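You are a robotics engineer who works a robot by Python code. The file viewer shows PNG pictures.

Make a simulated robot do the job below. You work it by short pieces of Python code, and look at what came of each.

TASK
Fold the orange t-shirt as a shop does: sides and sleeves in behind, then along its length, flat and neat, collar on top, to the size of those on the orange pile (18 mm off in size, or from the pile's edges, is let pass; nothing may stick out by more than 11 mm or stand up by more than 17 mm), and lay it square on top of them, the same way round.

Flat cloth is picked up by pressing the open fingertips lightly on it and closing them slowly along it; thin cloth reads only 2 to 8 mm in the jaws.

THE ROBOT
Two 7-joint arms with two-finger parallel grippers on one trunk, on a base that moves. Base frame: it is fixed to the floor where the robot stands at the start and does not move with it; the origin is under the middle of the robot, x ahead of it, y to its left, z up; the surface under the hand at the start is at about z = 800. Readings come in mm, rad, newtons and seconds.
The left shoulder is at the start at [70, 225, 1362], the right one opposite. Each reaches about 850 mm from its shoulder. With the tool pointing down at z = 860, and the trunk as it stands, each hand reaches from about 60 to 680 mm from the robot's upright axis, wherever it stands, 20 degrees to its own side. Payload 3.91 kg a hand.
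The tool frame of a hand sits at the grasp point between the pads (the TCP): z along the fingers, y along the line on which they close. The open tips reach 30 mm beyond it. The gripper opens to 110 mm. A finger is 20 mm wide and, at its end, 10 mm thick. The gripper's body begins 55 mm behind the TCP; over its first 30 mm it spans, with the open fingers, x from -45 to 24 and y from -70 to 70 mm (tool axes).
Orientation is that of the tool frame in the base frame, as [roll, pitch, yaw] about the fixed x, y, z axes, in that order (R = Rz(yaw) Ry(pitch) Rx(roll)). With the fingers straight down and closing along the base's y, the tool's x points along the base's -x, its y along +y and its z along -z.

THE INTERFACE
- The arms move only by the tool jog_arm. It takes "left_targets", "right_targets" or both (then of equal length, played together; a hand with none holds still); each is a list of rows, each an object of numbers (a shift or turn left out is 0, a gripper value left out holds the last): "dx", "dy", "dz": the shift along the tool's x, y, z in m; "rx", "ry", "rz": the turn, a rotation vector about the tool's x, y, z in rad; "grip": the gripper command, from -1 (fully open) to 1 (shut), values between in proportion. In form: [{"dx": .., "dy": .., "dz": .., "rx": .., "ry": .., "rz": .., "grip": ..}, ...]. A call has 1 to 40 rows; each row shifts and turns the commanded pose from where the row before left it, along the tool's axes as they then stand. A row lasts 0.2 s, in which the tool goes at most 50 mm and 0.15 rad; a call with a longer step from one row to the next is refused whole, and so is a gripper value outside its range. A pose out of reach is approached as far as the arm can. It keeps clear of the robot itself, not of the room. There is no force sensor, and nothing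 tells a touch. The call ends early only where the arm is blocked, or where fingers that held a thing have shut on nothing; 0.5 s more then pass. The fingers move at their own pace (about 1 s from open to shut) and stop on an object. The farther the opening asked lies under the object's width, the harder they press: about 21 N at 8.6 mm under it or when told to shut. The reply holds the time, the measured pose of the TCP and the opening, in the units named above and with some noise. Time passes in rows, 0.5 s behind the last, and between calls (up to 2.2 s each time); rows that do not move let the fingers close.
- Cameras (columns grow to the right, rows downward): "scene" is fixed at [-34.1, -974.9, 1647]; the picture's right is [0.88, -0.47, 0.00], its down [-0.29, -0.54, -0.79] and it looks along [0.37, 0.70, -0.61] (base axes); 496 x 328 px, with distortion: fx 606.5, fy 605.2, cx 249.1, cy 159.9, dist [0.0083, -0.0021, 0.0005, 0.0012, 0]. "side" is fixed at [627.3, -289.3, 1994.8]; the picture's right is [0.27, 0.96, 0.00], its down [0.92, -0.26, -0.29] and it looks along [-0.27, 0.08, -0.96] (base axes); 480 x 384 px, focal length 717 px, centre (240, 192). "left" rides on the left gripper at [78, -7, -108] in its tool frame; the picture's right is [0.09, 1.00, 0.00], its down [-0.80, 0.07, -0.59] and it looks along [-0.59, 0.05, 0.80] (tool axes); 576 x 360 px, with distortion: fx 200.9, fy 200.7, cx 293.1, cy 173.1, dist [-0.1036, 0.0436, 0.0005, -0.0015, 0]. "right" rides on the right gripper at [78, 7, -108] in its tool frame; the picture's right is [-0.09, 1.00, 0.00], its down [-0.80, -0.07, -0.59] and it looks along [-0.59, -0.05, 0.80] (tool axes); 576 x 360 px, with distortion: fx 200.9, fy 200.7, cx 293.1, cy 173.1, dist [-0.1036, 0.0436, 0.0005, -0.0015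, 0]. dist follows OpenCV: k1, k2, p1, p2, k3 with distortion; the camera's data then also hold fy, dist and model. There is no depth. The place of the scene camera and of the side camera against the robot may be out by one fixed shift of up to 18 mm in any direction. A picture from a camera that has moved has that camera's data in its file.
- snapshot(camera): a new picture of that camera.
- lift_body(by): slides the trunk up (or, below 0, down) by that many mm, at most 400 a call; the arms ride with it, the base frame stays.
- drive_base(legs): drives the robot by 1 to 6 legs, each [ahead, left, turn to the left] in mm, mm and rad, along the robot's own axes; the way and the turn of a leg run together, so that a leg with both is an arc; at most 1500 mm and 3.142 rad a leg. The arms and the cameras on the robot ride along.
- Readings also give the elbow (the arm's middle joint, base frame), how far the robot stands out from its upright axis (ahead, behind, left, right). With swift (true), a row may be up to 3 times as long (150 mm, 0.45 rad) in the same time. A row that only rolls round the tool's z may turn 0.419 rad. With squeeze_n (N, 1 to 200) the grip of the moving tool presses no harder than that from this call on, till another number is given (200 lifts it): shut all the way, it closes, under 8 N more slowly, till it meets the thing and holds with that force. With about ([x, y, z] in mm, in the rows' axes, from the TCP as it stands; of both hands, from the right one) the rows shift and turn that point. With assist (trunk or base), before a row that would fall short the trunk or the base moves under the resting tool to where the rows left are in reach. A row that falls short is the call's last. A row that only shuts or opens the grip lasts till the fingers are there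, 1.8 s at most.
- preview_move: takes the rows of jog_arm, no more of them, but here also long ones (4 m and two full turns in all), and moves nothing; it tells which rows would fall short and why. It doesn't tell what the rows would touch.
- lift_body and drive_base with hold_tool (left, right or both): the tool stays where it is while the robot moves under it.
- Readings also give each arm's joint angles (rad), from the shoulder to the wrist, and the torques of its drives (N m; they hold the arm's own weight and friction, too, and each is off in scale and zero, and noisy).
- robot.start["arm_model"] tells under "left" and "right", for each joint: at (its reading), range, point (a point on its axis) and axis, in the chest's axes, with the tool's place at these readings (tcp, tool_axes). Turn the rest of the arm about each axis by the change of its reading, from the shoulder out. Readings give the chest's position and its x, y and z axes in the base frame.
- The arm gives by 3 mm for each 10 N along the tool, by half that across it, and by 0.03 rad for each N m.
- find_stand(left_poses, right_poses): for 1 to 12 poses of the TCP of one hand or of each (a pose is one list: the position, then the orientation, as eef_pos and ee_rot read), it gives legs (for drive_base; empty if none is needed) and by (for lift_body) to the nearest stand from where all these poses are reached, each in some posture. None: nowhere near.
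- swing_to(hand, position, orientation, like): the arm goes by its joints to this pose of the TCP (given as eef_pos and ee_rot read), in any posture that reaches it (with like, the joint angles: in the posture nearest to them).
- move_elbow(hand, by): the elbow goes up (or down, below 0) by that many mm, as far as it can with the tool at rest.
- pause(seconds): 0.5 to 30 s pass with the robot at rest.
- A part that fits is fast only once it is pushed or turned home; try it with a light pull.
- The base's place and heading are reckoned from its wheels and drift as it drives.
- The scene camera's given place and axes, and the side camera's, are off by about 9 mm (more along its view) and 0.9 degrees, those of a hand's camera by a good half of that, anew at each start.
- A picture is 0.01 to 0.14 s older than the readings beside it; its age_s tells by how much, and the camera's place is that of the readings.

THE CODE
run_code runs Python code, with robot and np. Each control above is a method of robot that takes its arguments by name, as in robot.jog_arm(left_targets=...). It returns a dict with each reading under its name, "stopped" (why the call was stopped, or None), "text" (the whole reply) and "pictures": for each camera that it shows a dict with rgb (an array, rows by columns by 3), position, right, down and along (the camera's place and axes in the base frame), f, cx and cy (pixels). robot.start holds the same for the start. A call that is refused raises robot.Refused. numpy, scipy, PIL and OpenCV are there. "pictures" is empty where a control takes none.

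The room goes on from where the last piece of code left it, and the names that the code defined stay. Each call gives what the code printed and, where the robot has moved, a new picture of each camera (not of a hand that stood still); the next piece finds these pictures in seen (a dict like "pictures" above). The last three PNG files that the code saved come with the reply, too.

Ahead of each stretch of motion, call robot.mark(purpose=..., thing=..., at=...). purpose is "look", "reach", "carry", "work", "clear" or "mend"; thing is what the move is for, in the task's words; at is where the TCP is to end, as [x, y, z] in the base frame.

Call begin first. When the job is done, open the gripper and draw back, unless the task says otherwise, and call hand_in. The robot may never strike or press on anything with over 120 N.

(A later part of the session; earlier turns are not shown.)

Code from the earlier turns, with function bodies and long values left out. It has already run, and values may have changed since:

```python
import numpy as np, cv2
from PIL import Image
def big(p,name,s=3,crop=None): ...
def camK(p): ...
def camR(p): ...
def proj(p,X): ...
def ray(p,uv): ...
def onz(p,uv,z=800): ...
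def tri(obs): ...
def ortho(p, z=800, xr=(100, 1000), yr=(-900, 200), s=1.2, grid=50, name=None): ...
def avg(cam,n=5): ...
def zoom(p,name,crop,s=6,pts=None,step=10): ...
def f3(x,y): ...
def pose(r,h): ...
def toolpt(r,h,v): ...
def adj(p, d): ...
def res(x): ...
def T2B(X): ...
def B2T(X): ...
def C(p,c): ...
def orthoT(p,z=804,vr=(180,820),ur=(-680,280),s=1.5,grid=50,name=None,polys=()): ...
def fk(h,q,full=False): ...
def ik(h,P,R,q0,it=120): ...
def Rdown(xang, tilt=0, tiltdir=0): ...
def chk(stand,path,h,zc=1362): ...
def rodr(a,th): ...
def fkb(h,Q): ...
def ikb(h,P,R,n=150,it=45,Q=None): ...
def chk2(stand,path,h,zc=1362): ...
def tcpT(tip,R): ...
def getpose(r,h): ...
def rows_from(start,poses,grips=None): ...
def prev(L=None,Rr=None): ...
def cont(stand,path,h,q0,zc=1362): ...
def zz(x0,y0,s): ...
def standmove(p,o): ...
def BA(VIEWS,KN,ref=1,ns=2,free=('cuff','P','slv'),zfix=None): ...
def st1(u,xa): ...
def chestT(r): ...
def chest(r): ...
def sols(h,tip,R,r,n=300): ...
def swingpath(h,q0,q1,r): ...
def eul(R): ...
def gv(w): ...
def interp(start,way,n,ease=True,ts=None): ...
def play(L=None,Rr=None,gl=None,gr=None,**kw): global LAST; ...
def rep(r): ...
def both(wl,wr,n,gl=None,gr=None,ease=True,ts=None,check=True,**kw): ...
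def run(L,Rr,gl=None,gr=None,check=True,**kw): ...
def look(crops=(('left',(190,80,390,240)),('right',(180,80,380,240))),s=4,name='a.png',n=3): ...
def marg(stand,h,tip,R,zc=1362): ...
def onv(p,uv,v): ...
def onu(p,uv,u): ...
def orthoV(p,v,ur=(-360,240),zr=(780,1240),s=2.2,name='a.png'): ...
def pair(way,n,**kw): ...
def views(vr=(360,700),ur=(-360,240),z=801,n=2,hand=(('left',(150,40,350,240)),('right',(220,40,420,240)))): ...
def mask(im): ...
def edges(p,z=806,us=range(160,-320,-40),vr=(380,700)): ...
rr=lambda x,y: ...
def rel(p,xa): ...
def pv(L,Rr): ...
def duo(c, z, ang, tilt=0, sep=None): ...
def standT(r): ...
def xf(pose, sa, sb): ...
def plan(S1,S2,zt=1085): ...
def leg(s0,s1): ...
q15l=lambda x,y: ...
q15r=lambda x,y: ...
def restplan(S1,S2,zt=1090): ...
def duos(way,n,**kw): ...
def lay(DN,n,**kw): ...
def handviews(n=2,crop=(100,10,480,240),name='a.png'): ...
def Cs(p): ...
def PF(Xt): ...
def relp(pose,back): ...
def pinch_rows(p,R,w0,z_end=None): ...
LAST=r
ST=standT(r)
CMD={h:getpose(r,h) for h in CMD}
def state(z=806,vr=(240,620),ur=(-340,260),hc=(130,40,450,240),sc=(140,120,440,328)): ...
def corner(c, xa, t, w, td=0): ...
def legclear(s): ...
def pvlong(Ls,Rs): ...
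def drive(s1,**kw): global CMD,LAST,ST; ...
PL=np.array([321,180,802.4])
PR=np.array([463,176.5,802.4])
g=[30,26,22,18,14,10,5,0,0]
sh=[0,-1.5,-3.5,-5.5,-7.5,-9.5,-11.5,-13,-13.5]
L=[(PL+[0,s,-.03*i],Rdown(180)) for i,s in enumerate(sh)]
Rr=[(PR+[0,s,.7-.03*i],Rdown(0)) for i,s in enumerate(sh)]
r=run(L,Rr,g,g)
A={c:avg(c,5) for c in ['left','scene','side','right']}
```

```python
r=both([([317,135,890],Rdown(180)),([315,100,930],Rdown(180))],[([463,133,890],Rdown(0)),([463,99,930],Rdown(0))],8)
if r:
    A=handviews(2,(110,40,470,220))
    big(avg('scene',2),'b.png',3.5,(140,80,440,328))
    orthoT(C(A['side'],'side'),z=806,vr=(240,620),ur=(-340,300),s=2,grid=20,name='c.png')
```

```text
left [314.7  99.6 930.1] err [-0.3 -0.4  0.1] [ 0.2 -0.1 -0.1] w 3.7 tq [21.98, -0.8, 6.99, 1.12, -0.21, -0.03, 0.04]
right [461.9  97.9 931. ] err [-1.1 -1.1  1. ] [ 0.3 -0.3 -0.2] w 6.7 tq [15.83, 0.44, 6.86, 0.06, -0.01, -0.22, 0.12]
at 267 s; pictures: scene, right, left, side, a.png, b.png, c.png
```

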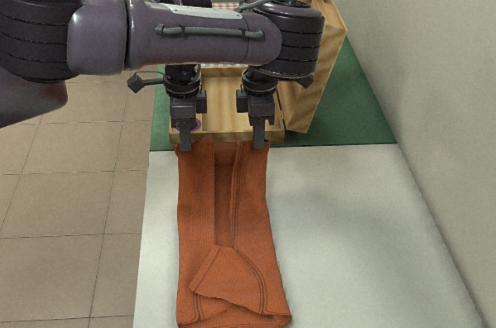

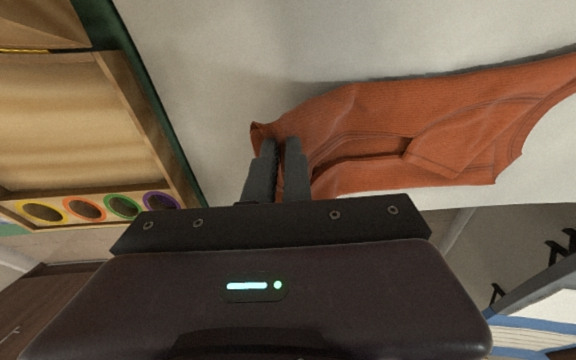

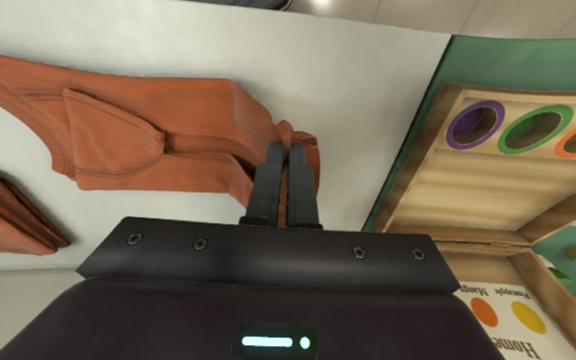

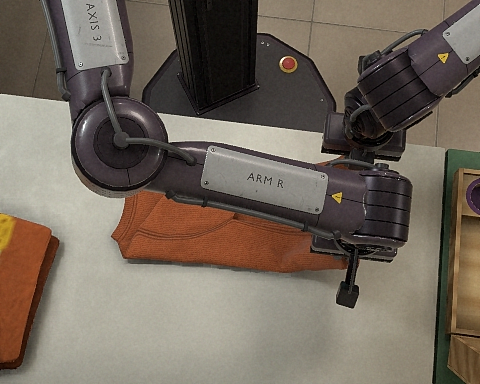

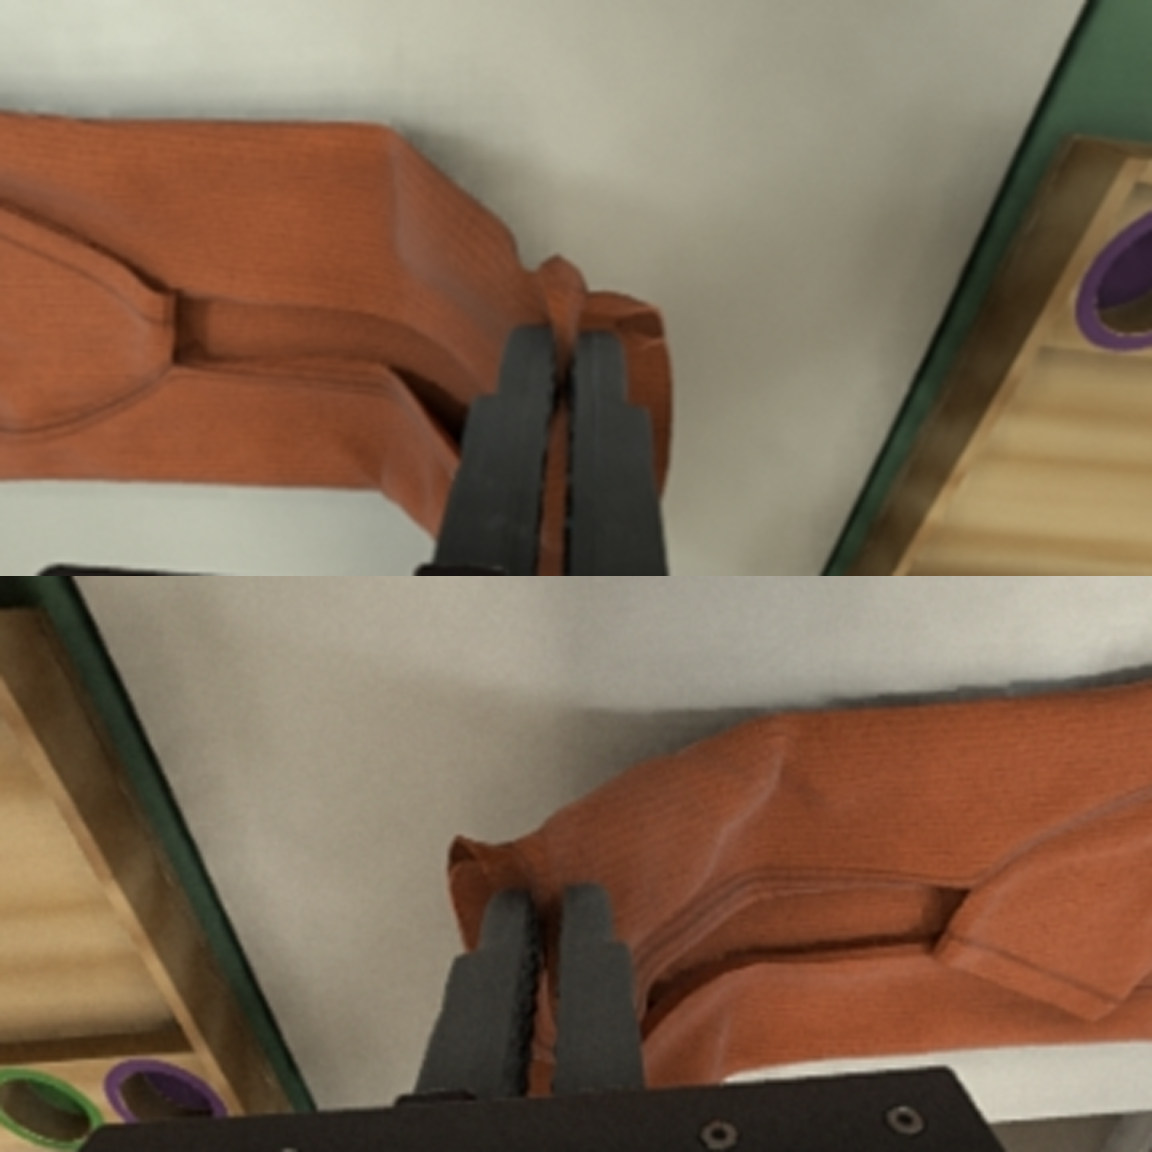

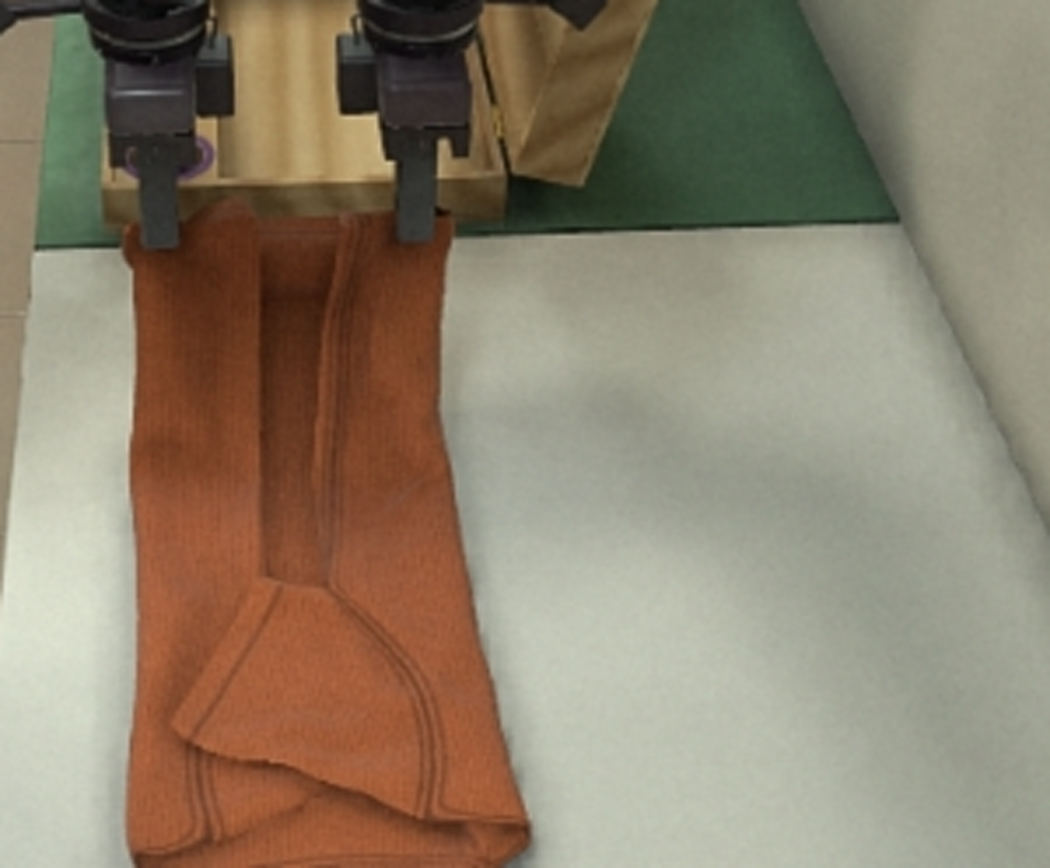

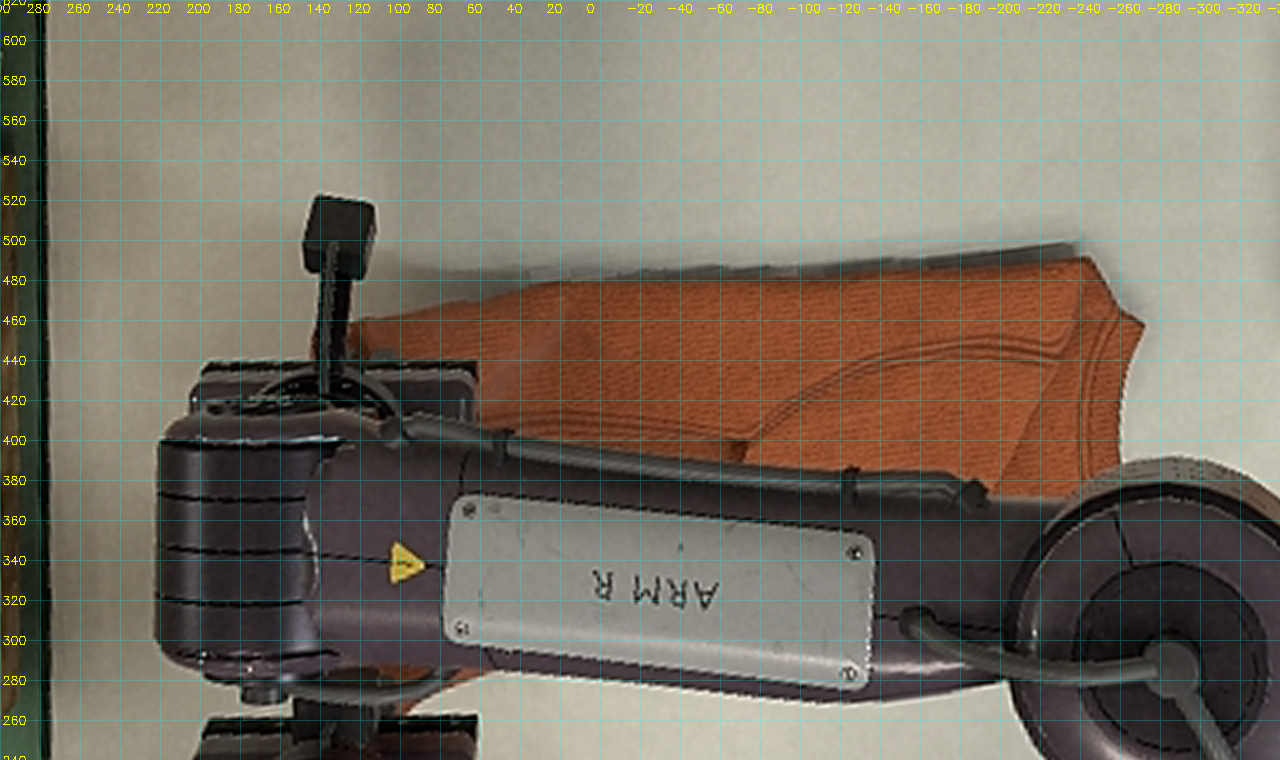

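```python
print(LAST['right_elbow'],B2T(np.array(LAST['right_elbow'])))
old=dict(CMD);s0=ST.copy()
r=drive((ST[0],ST[1]-235,ST[2]))
A=handviews(2,(110,40,470,220))
big(avg('scene',2),'b.png',3.5,(120,100,420,328))
orthoT(C(A['side'],'side'),z=806,vr=(240,620),ur=(-400,200),s=2,grid=20,name='c.png')
```

```text
[345.0, -349.0, 1299.0] [ 455.54915072 -182.48553718 1299.        ]
stand [  -2.4 -353.1   32.9] None {'left': array([ 316.1, -132.1,  930.4]), 'right': array([ 464.2, -134.3,  931.6])} {'left': array([ 318. , -129.5,  930. ]), 'right': array([ 466. , -129.8,  930. ])}
at 270 s; pictures: scene, right, left, side, a.png, b.png, c.png
```

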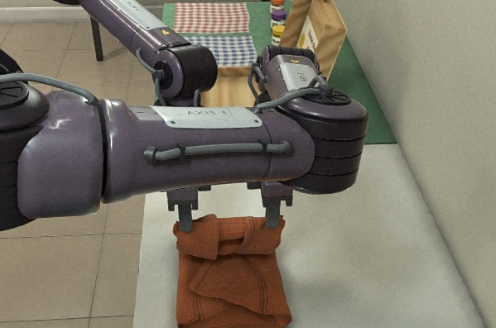

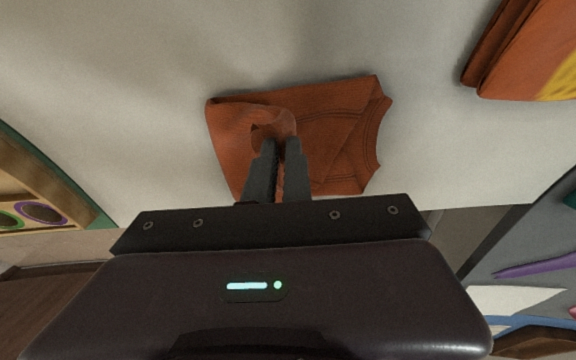

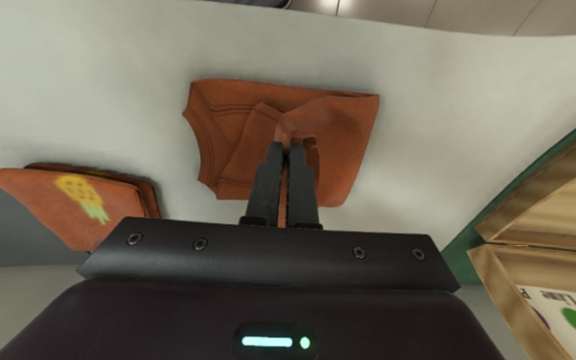

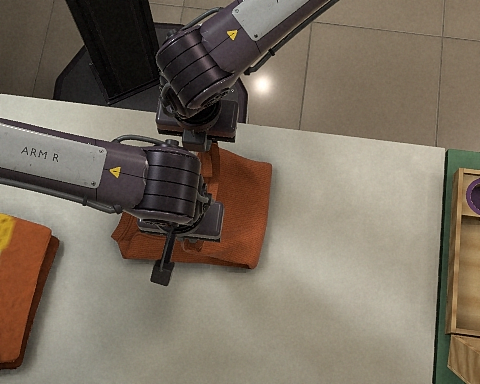

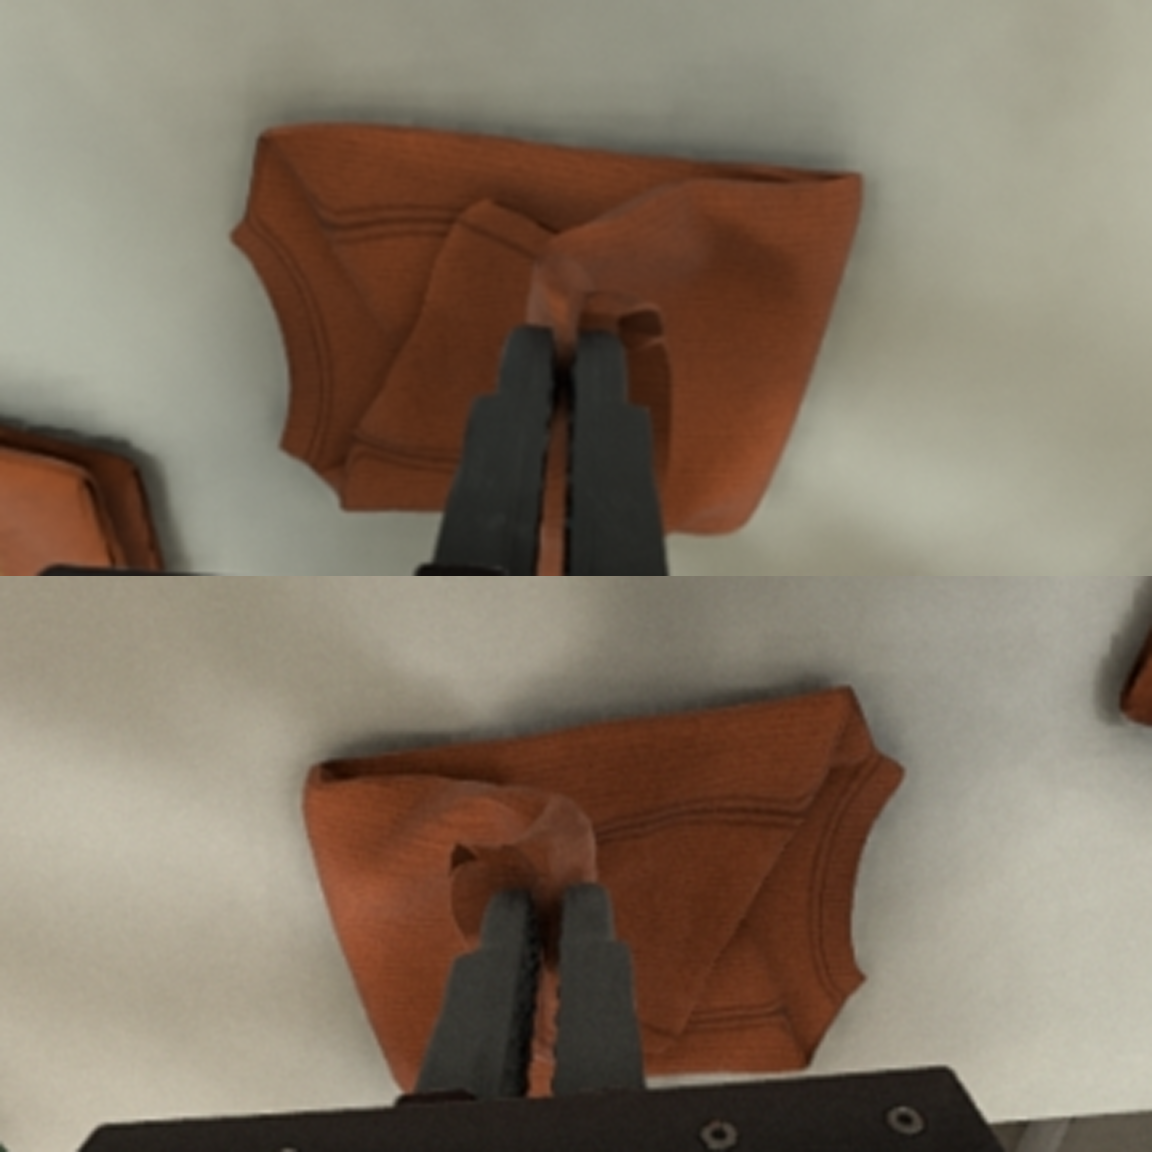

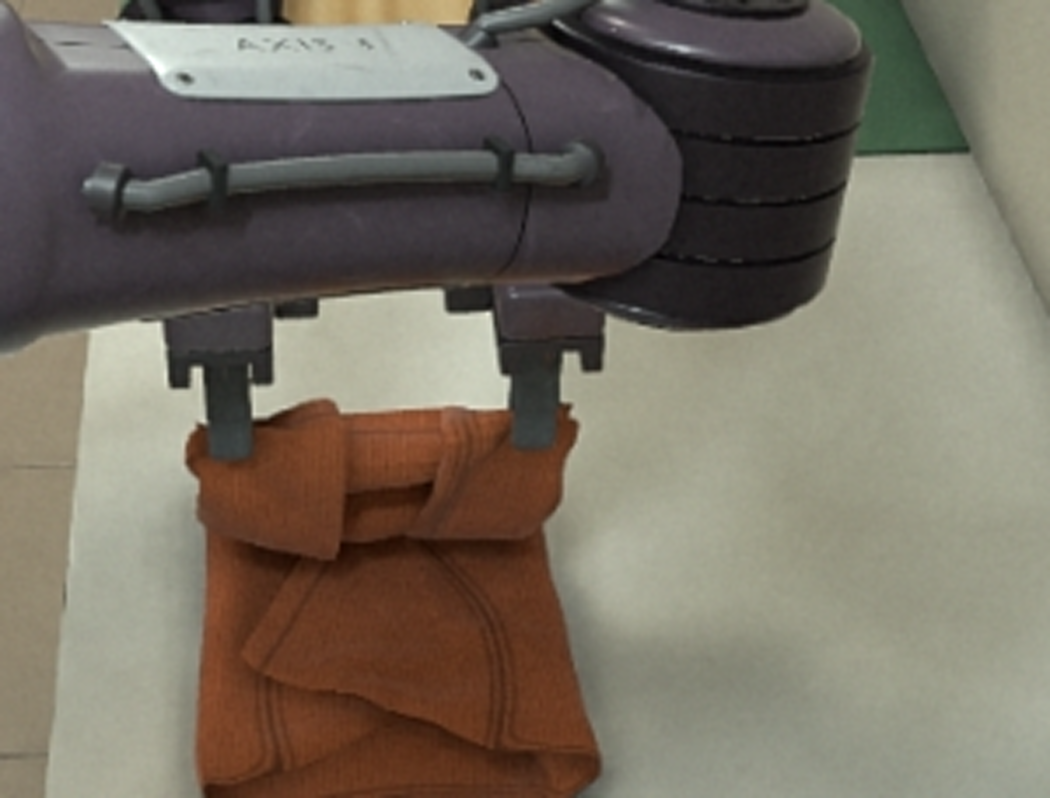

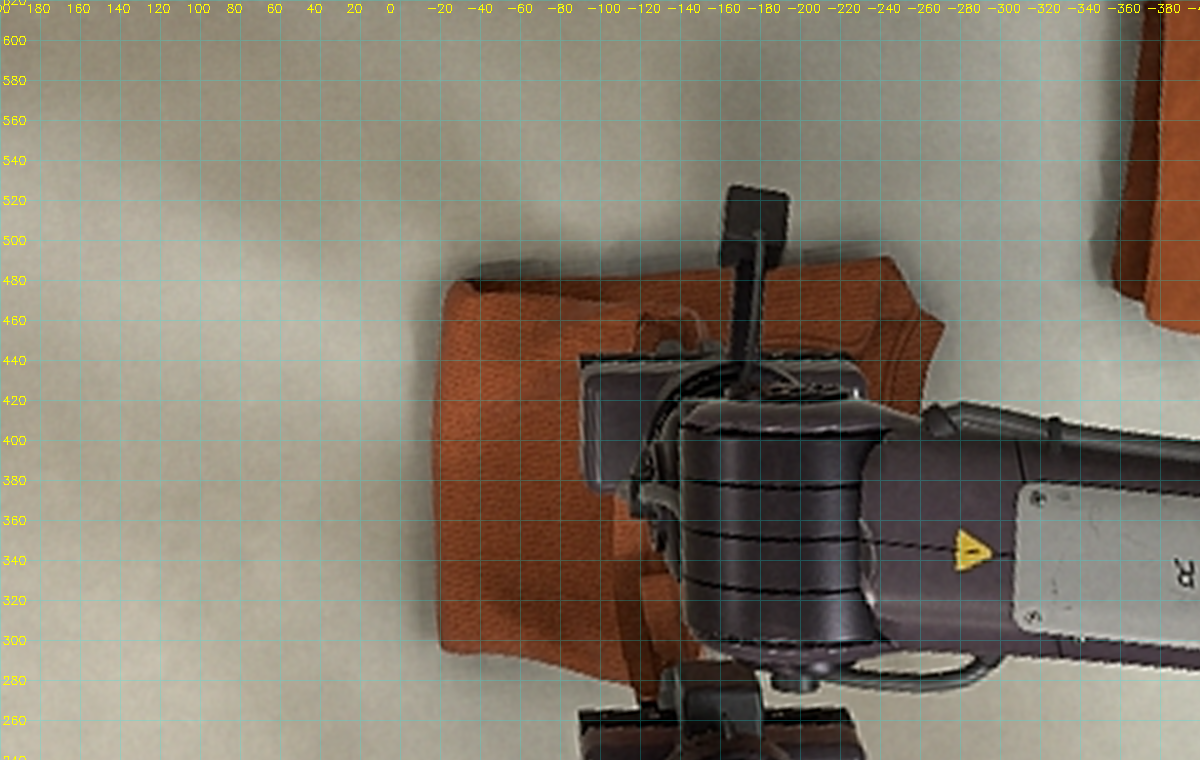

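```python
Lc=C(A['left'],'left');Rc=C(A['right'],'right');Sd=C(A['side'],'side')
zl=zz(110,40,3.2)
P={'N shoulder':((263,136),(808,1066-576)),'N collar tip':((232,236),(865,979-576)),'F collar tip':((280,447),(905,771-576)),'F shoulder':((342,510),(850,688-576)),'sleeve tip':((491,200),None),'fold N':((861,176),None),'fold F':(None,(312,770-576))}
for k,(a,b) in P.items():
    if a and b:
        X,e=tri([(Lc,zl(*a)),(Rc,zl(*b))]);print(k,B2T(X).round(1),e)
    for p,q,n in((Lc,a,'L'),(Rc,b,'R')):
        if q: print('   ',k,n,B2T(onz(p,zl(*q)[None],808)).round(1))
a=orthoT(Lc,z=808,vr=(270,520),ur=(-300,10),s=2.2,grid=20);b=orthoT(Rc,z=808,vr=(270,520),ur=(-300,10),s=2.2,grid=20)
Image.fromarray(np.hstack([a,b])).save('a.png')
```

```text
N shoulder [ 299.5 -245.2  813.3] [array([0.2, 0. ]), array([0.1, 0. ])]
    N shoulder L [[ 300.9 -247.9  808. ]]
    N shoulder R [[ 294.6 -246.9  808. ]]
N collar tip [ 344.8 -273.8  799.5] [array([-0.3,  0. ]), array([-0.2, -0. ])]
    N collar tip L [[ 341.3 -268.8  808. ]]
    N collar tip R [[ 350.8 -270.3  808. ]]
F collar tip [ 454.7 -272.5  806.4] [array([-0.4,  0.1]), array([-0.4, -0.1])]
    F collar tip L [[ 453.1 -271.   808. ]]
    F collar tip R [[ 455.1 -272.4  808. ]]
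F shoulder [ 490.4 -243.2  813.2] [array([-0.1,  0. ]), array([-0.2, -0. ])]
    F shoulder L [[ 495.8 -245.4  808. ]]
    F shoulder R [[ 489.3 -245.3  808. ]]
    sleeve tip L [[ 319.5 -162.4  808. ]]
    fold N L [[296.7 -20.8 808. ]]
    fold F R [[479.6 -29.1 808. ]]
at 270 s; pictures: a.png
```

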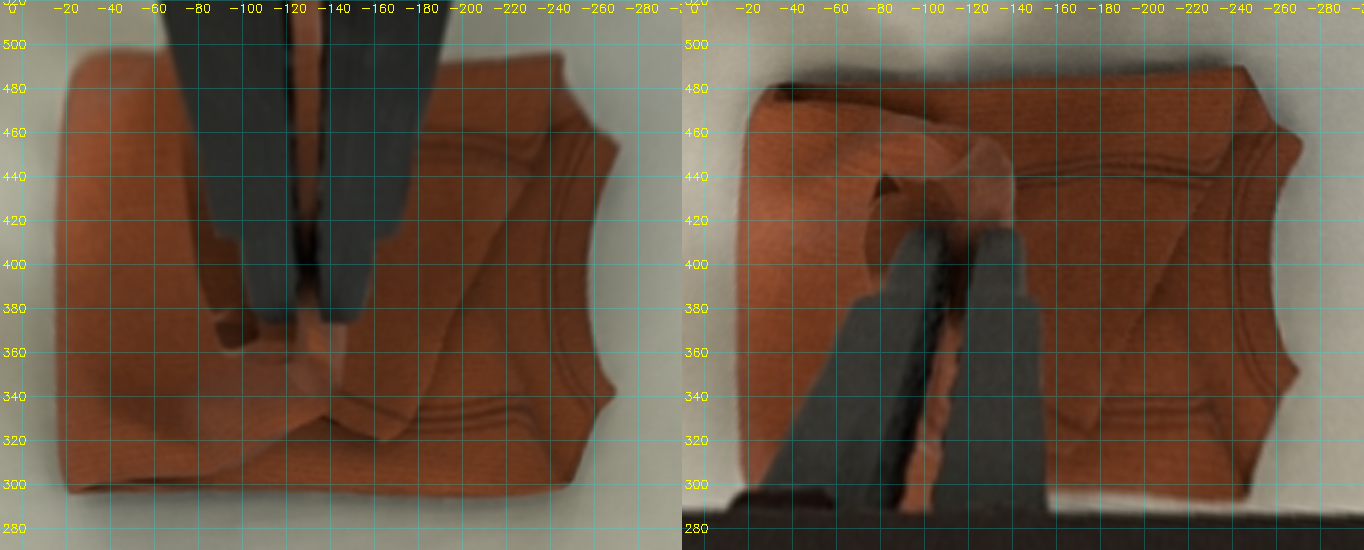

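```python
way=[(-163,902,4),(-186,868,8),(-197,842,10),(-200,826,10)]
r=both([([319,u,z],Rdown(180,t,90)) for u,z,t in way],[([466,u,z],Rdown(0,t,90)) for u,z,t in way],11)
if r:
    A=handviews(2,(110,40,470,220))
    big(avg('scene',2),'b.png',4.5,(150,190,350,328))
    orthoT(C(A['side'],'side'),z=812,vr=(240,560),ur=(-340,60),s=3,grid=20,name='c.png')
```

```text
left [ 319.  -199.5  826. ] err [ 0.   0.5 -0. ] [ 0.1 -0.  -0. ] w 3.7 tq [19.54, -3.85, 5.97, 1.86, -0.3, -0.36, 0.12]
right [ 466.  -199.8  825.7] err [-0.   0.2 -0.3] [0.1 0.1 0.1] w 6.7 tq [13.72, 1.08, 6.03, 1.69, 0.51, -0.06, 0.09]
at 273 s; pictures: scene, right, left, side, a.png, b.png, c.png
```

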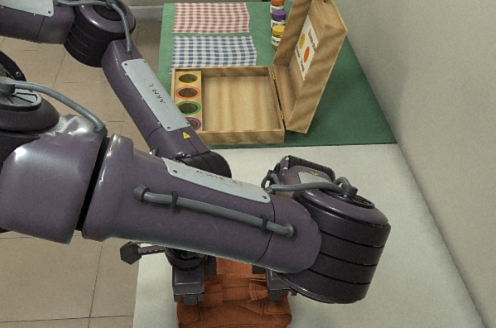

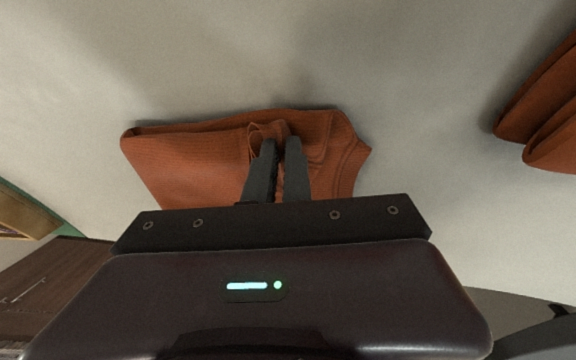

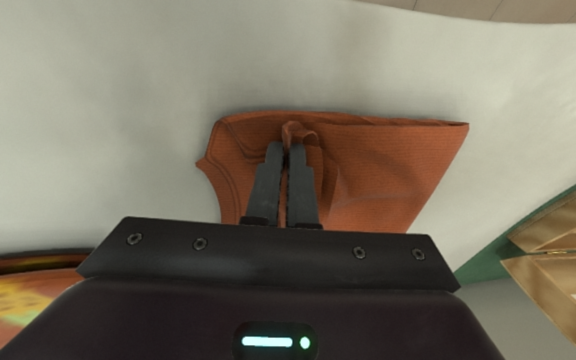

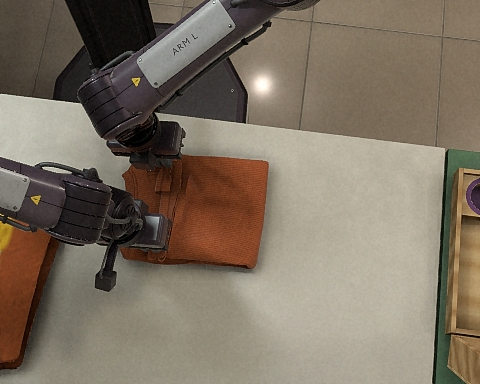

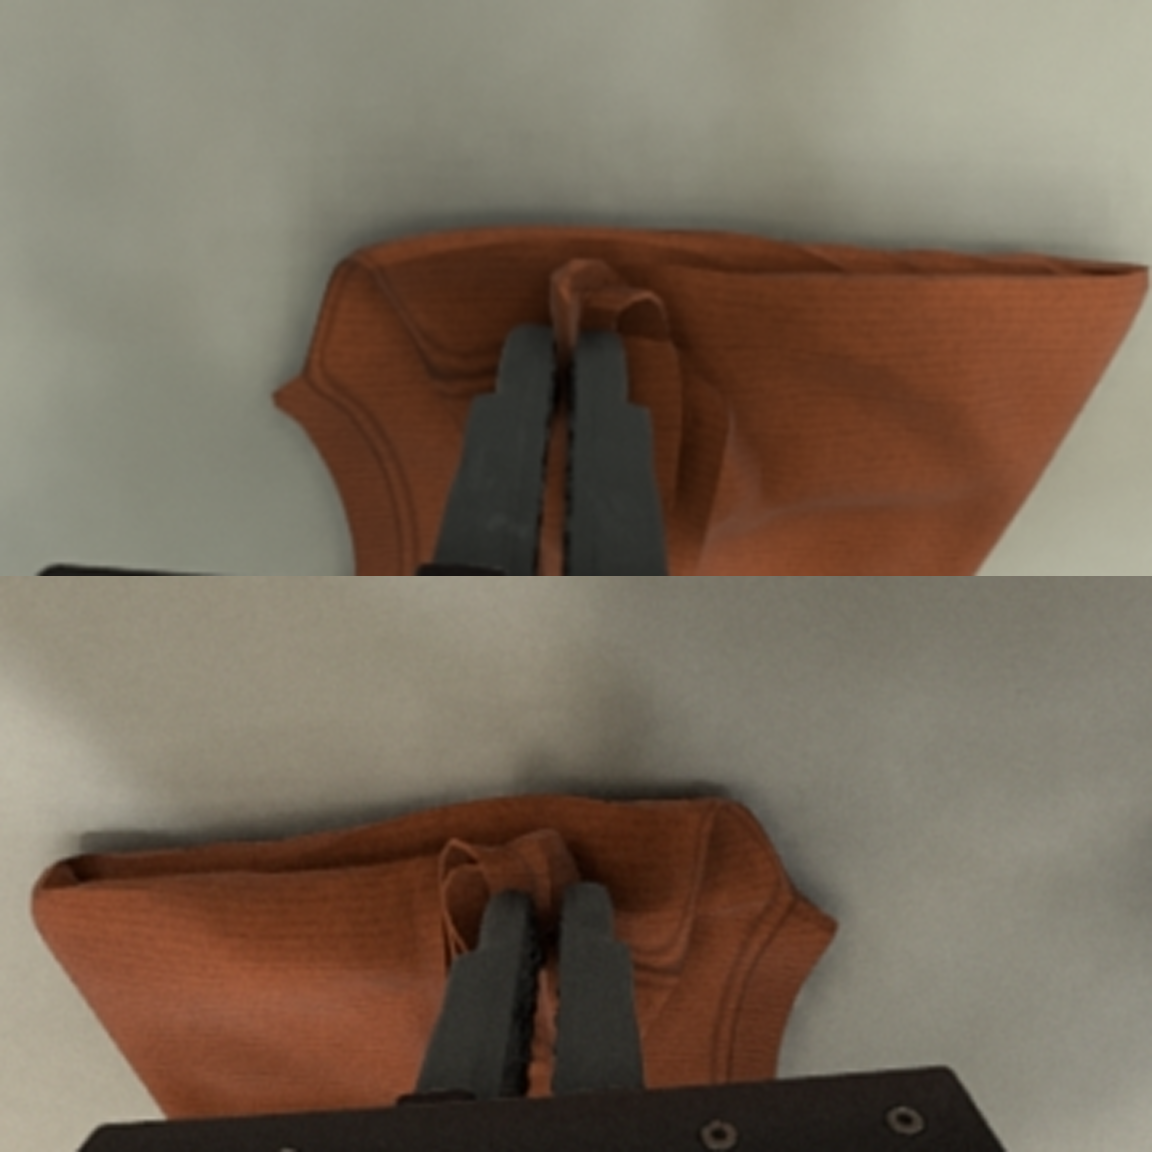

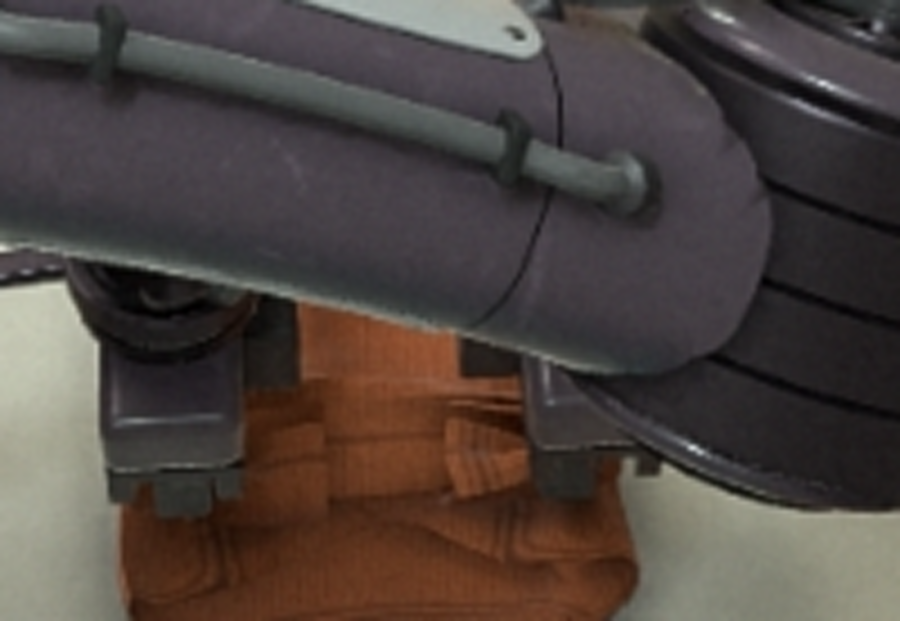

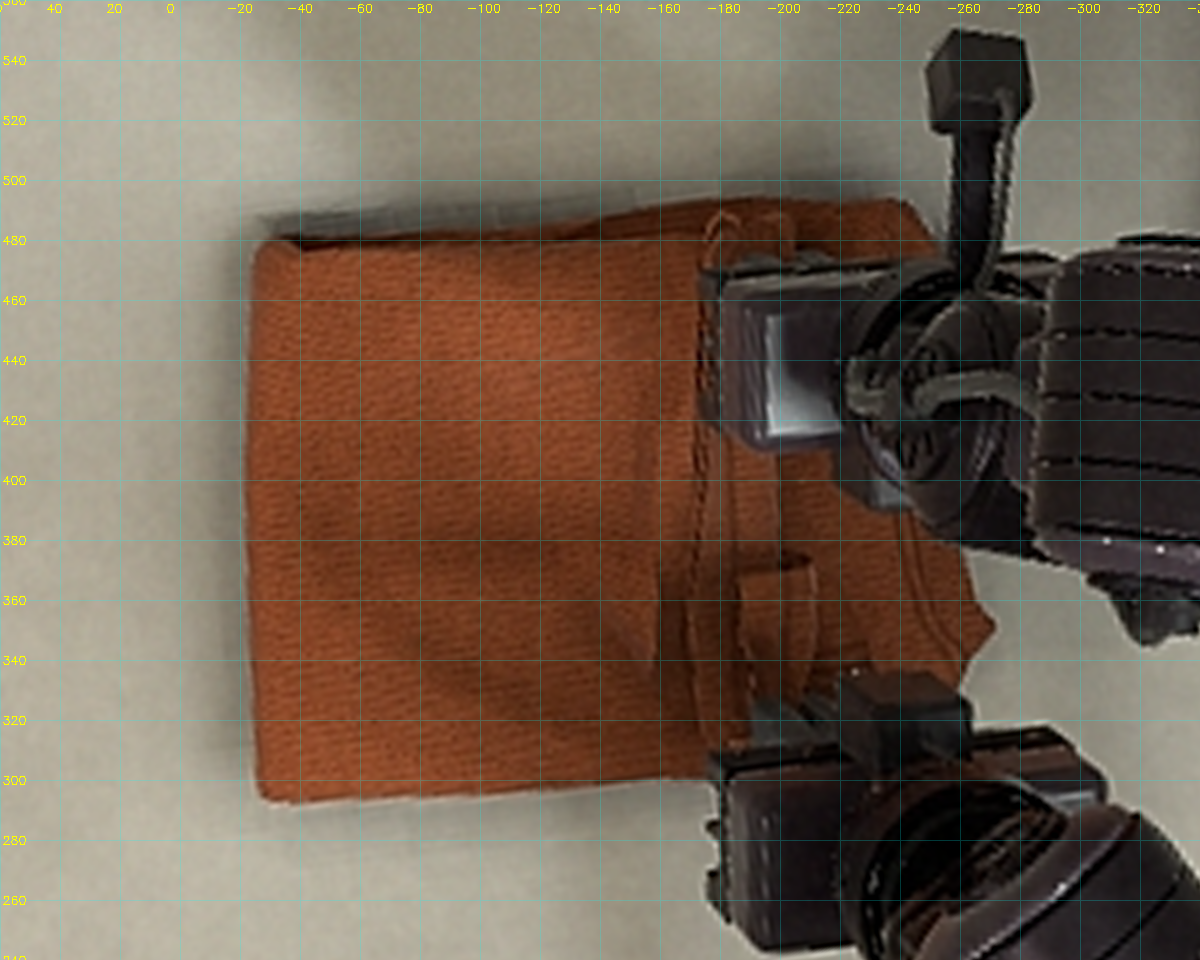

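```python
robot.mark(purpose='work',thing='orange t-shirt: let go of the hem and smooth it flat',at=[float(x) for x in T2B(np.array([319,-255,852.]))])
seq=[(-202,826),(-202,827),(-202,828),(-202,829),(-202,829),(-202,829)]
g=[12,22,34,46,56,56]
r=run([(np.array([319,u,z],float),Rdown(180,10,90)) for u,z in seq],[(np.array([466,u,z],float),Rdown(0,10,90)) for u,z in seq],g,g)
if r:
    A=handviews(3,(110,60,470,220))
    big(avg('scene',2),'b.png',6,(160,220,320,328))
    orthoT(C(A['side'],'side'),z=815,vr=(260,540),ur=(-320,20),s=3.5,grid=20,name='c.png')
```

```text
left [ 319.3 -202.2  829. ] err [ 0.3 -0.2 -0. ] [ 0.1 -0.  -0.1] w 55.9 tq [20.19, -3.65, 6.34, 1.72, -0.32, -0.29, 0.09]
right [ 465.7 -201.5  829.1] err [-0.3  0.5  0.1] [ 0.1 -0.1  0.2] w 56.2 tq [14.2, 1.65, 6.14, 0.85, 0.39, -0.05, -0.01]
at 277 s; pictures: scene, right, left, side, a.png, b.png, c.png
```

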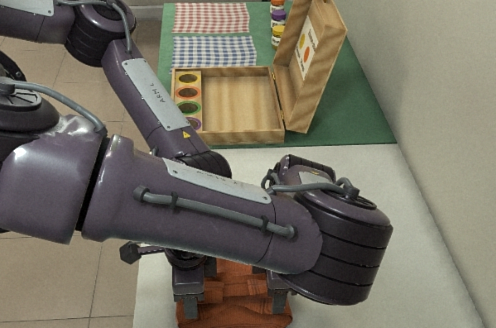

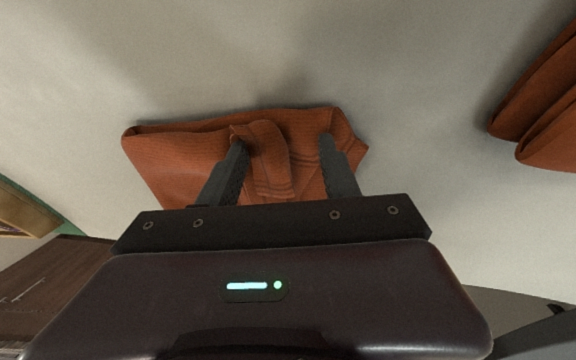

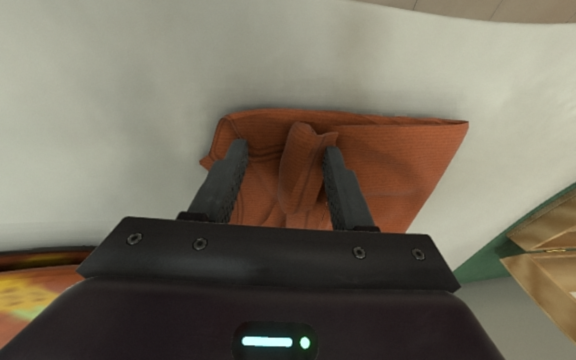

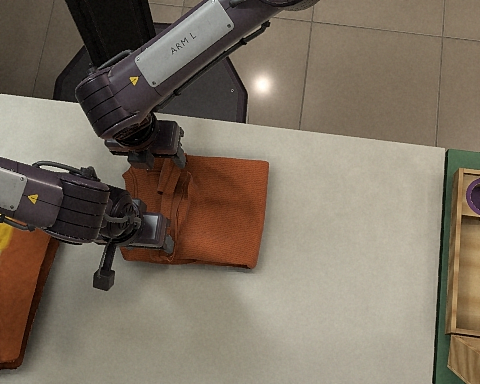

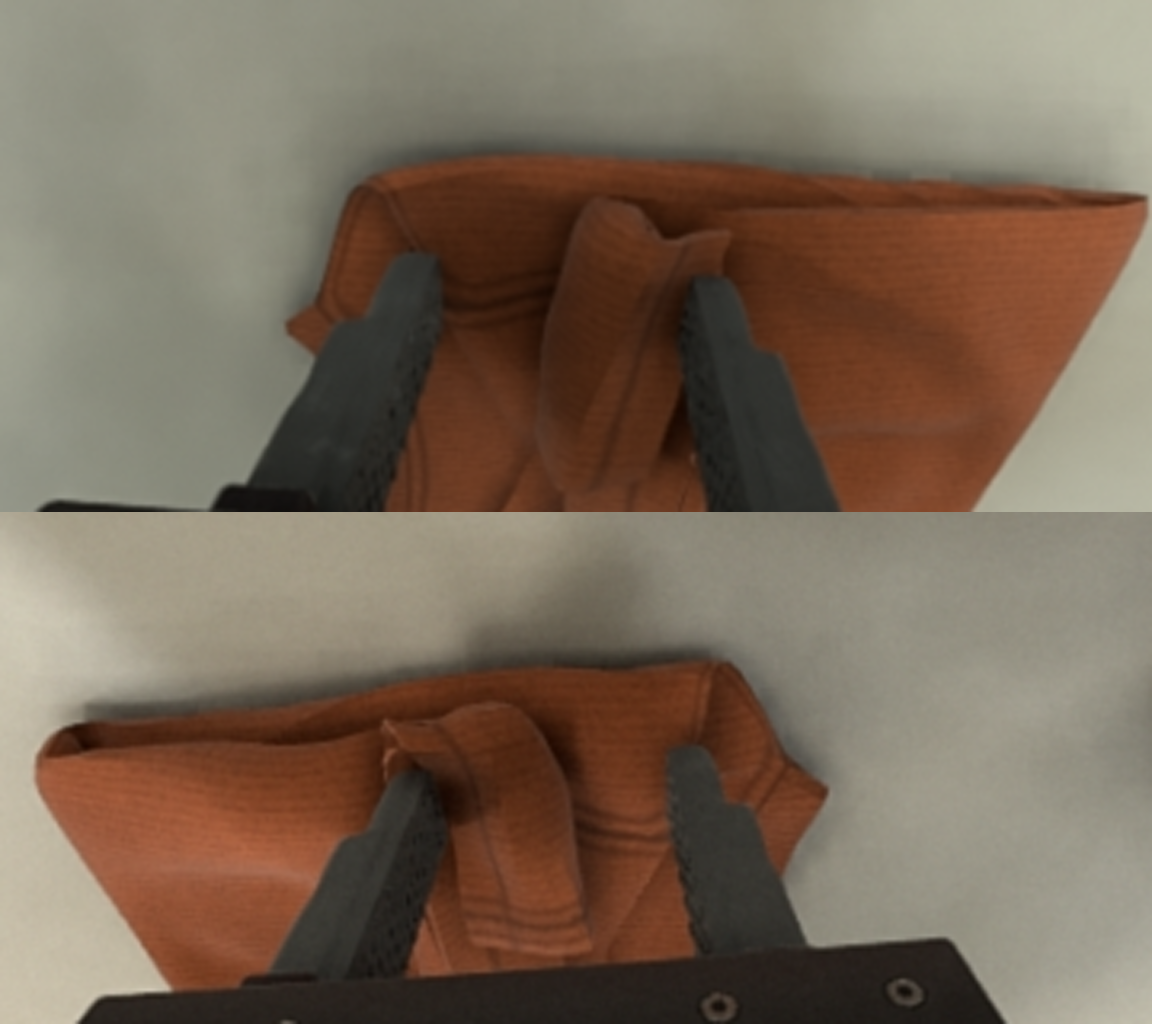

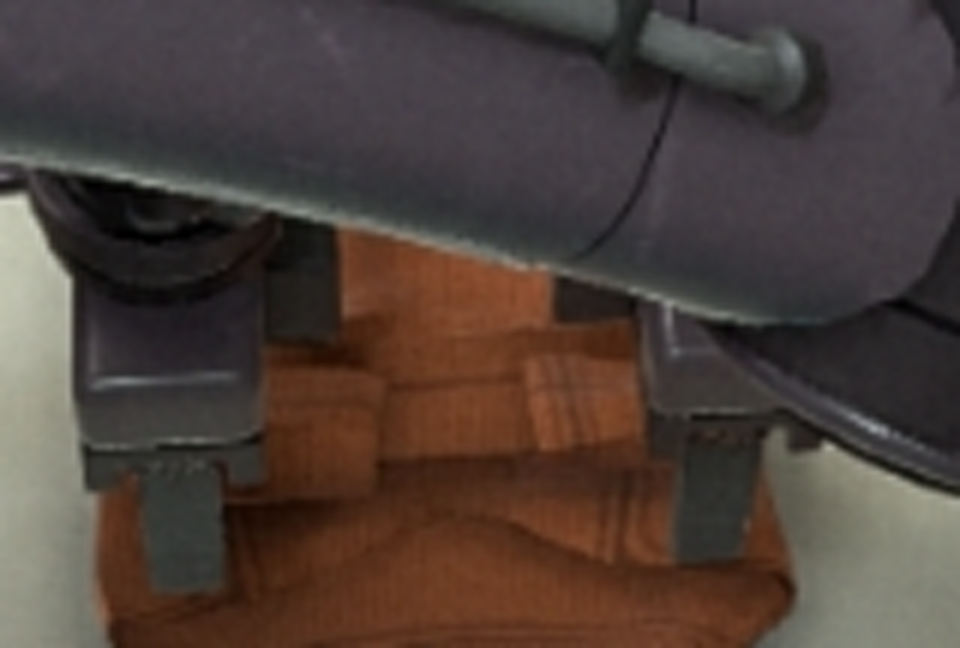

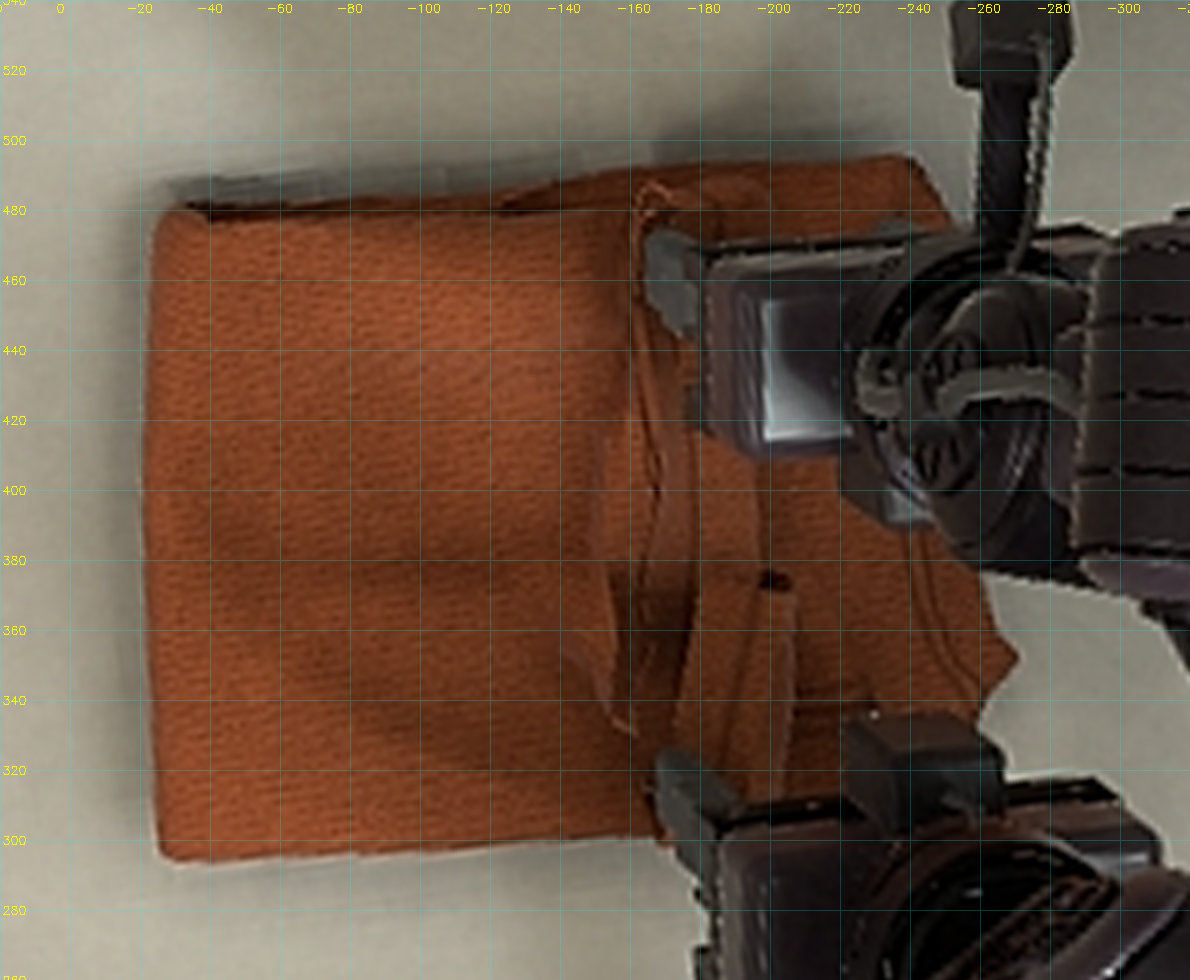

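```python
def trail(u,z,t,w=56):
    # centre of the fingertips such that the trailing (+u) finger's inner tip edge is at (u,z)
    a=np.radians(t);return u-np.cos(a)*w/2,z-np.sin(a)*w/2
seq=[(-178,832,9),(-186,830.5,7),(-196,829.5,5),(-206,828.5,3),(-216,827.5,1),(-226,826,0),(-235,824.5,0),(-243,824,0),(-249,826,0),(-251,834,0),(-248,846,0)]
Ls=[];Rs=[]
for u,z,t in seq:
    uc,zc=trail(u,z,t);Ls.append((np.array([319,uc,zc]),Rdown(180,t,90)));Rs.append((np.array([466,uc,zc]),Rdown(0,t,90)))
r=run(Ls,Rs)
if r:
    A=handviews(3,(110,60,470,220))
    big(avg('scene',2),'b.png',6,(160,220,320,328))
    orthoT(C(A['side'],'side'),z=815,vr=(260,540),ur=(-320,20),s=3.5,grid=20,name='c.png')
```

```text
left [ 318.8 -275.2  845.8] err [-0.2  0.8 -0.2] [ 0.  -0.2 -0. ] w 55.9 tq [19.8, -4.99, 6.74, 1.98, -0.14, 0.08, 0.09]
right [ 465.6 -276.   845.6] err [-0.4 -0.  -0.4] [-0.   0.1  0.1] w 56.2 tq [13.73, 2.27, 6.54, 0.5, -0.02, -0.02, -0.01]
at 283 s; pictures: scene, right, left, side, a.png, b.png, c.png
```

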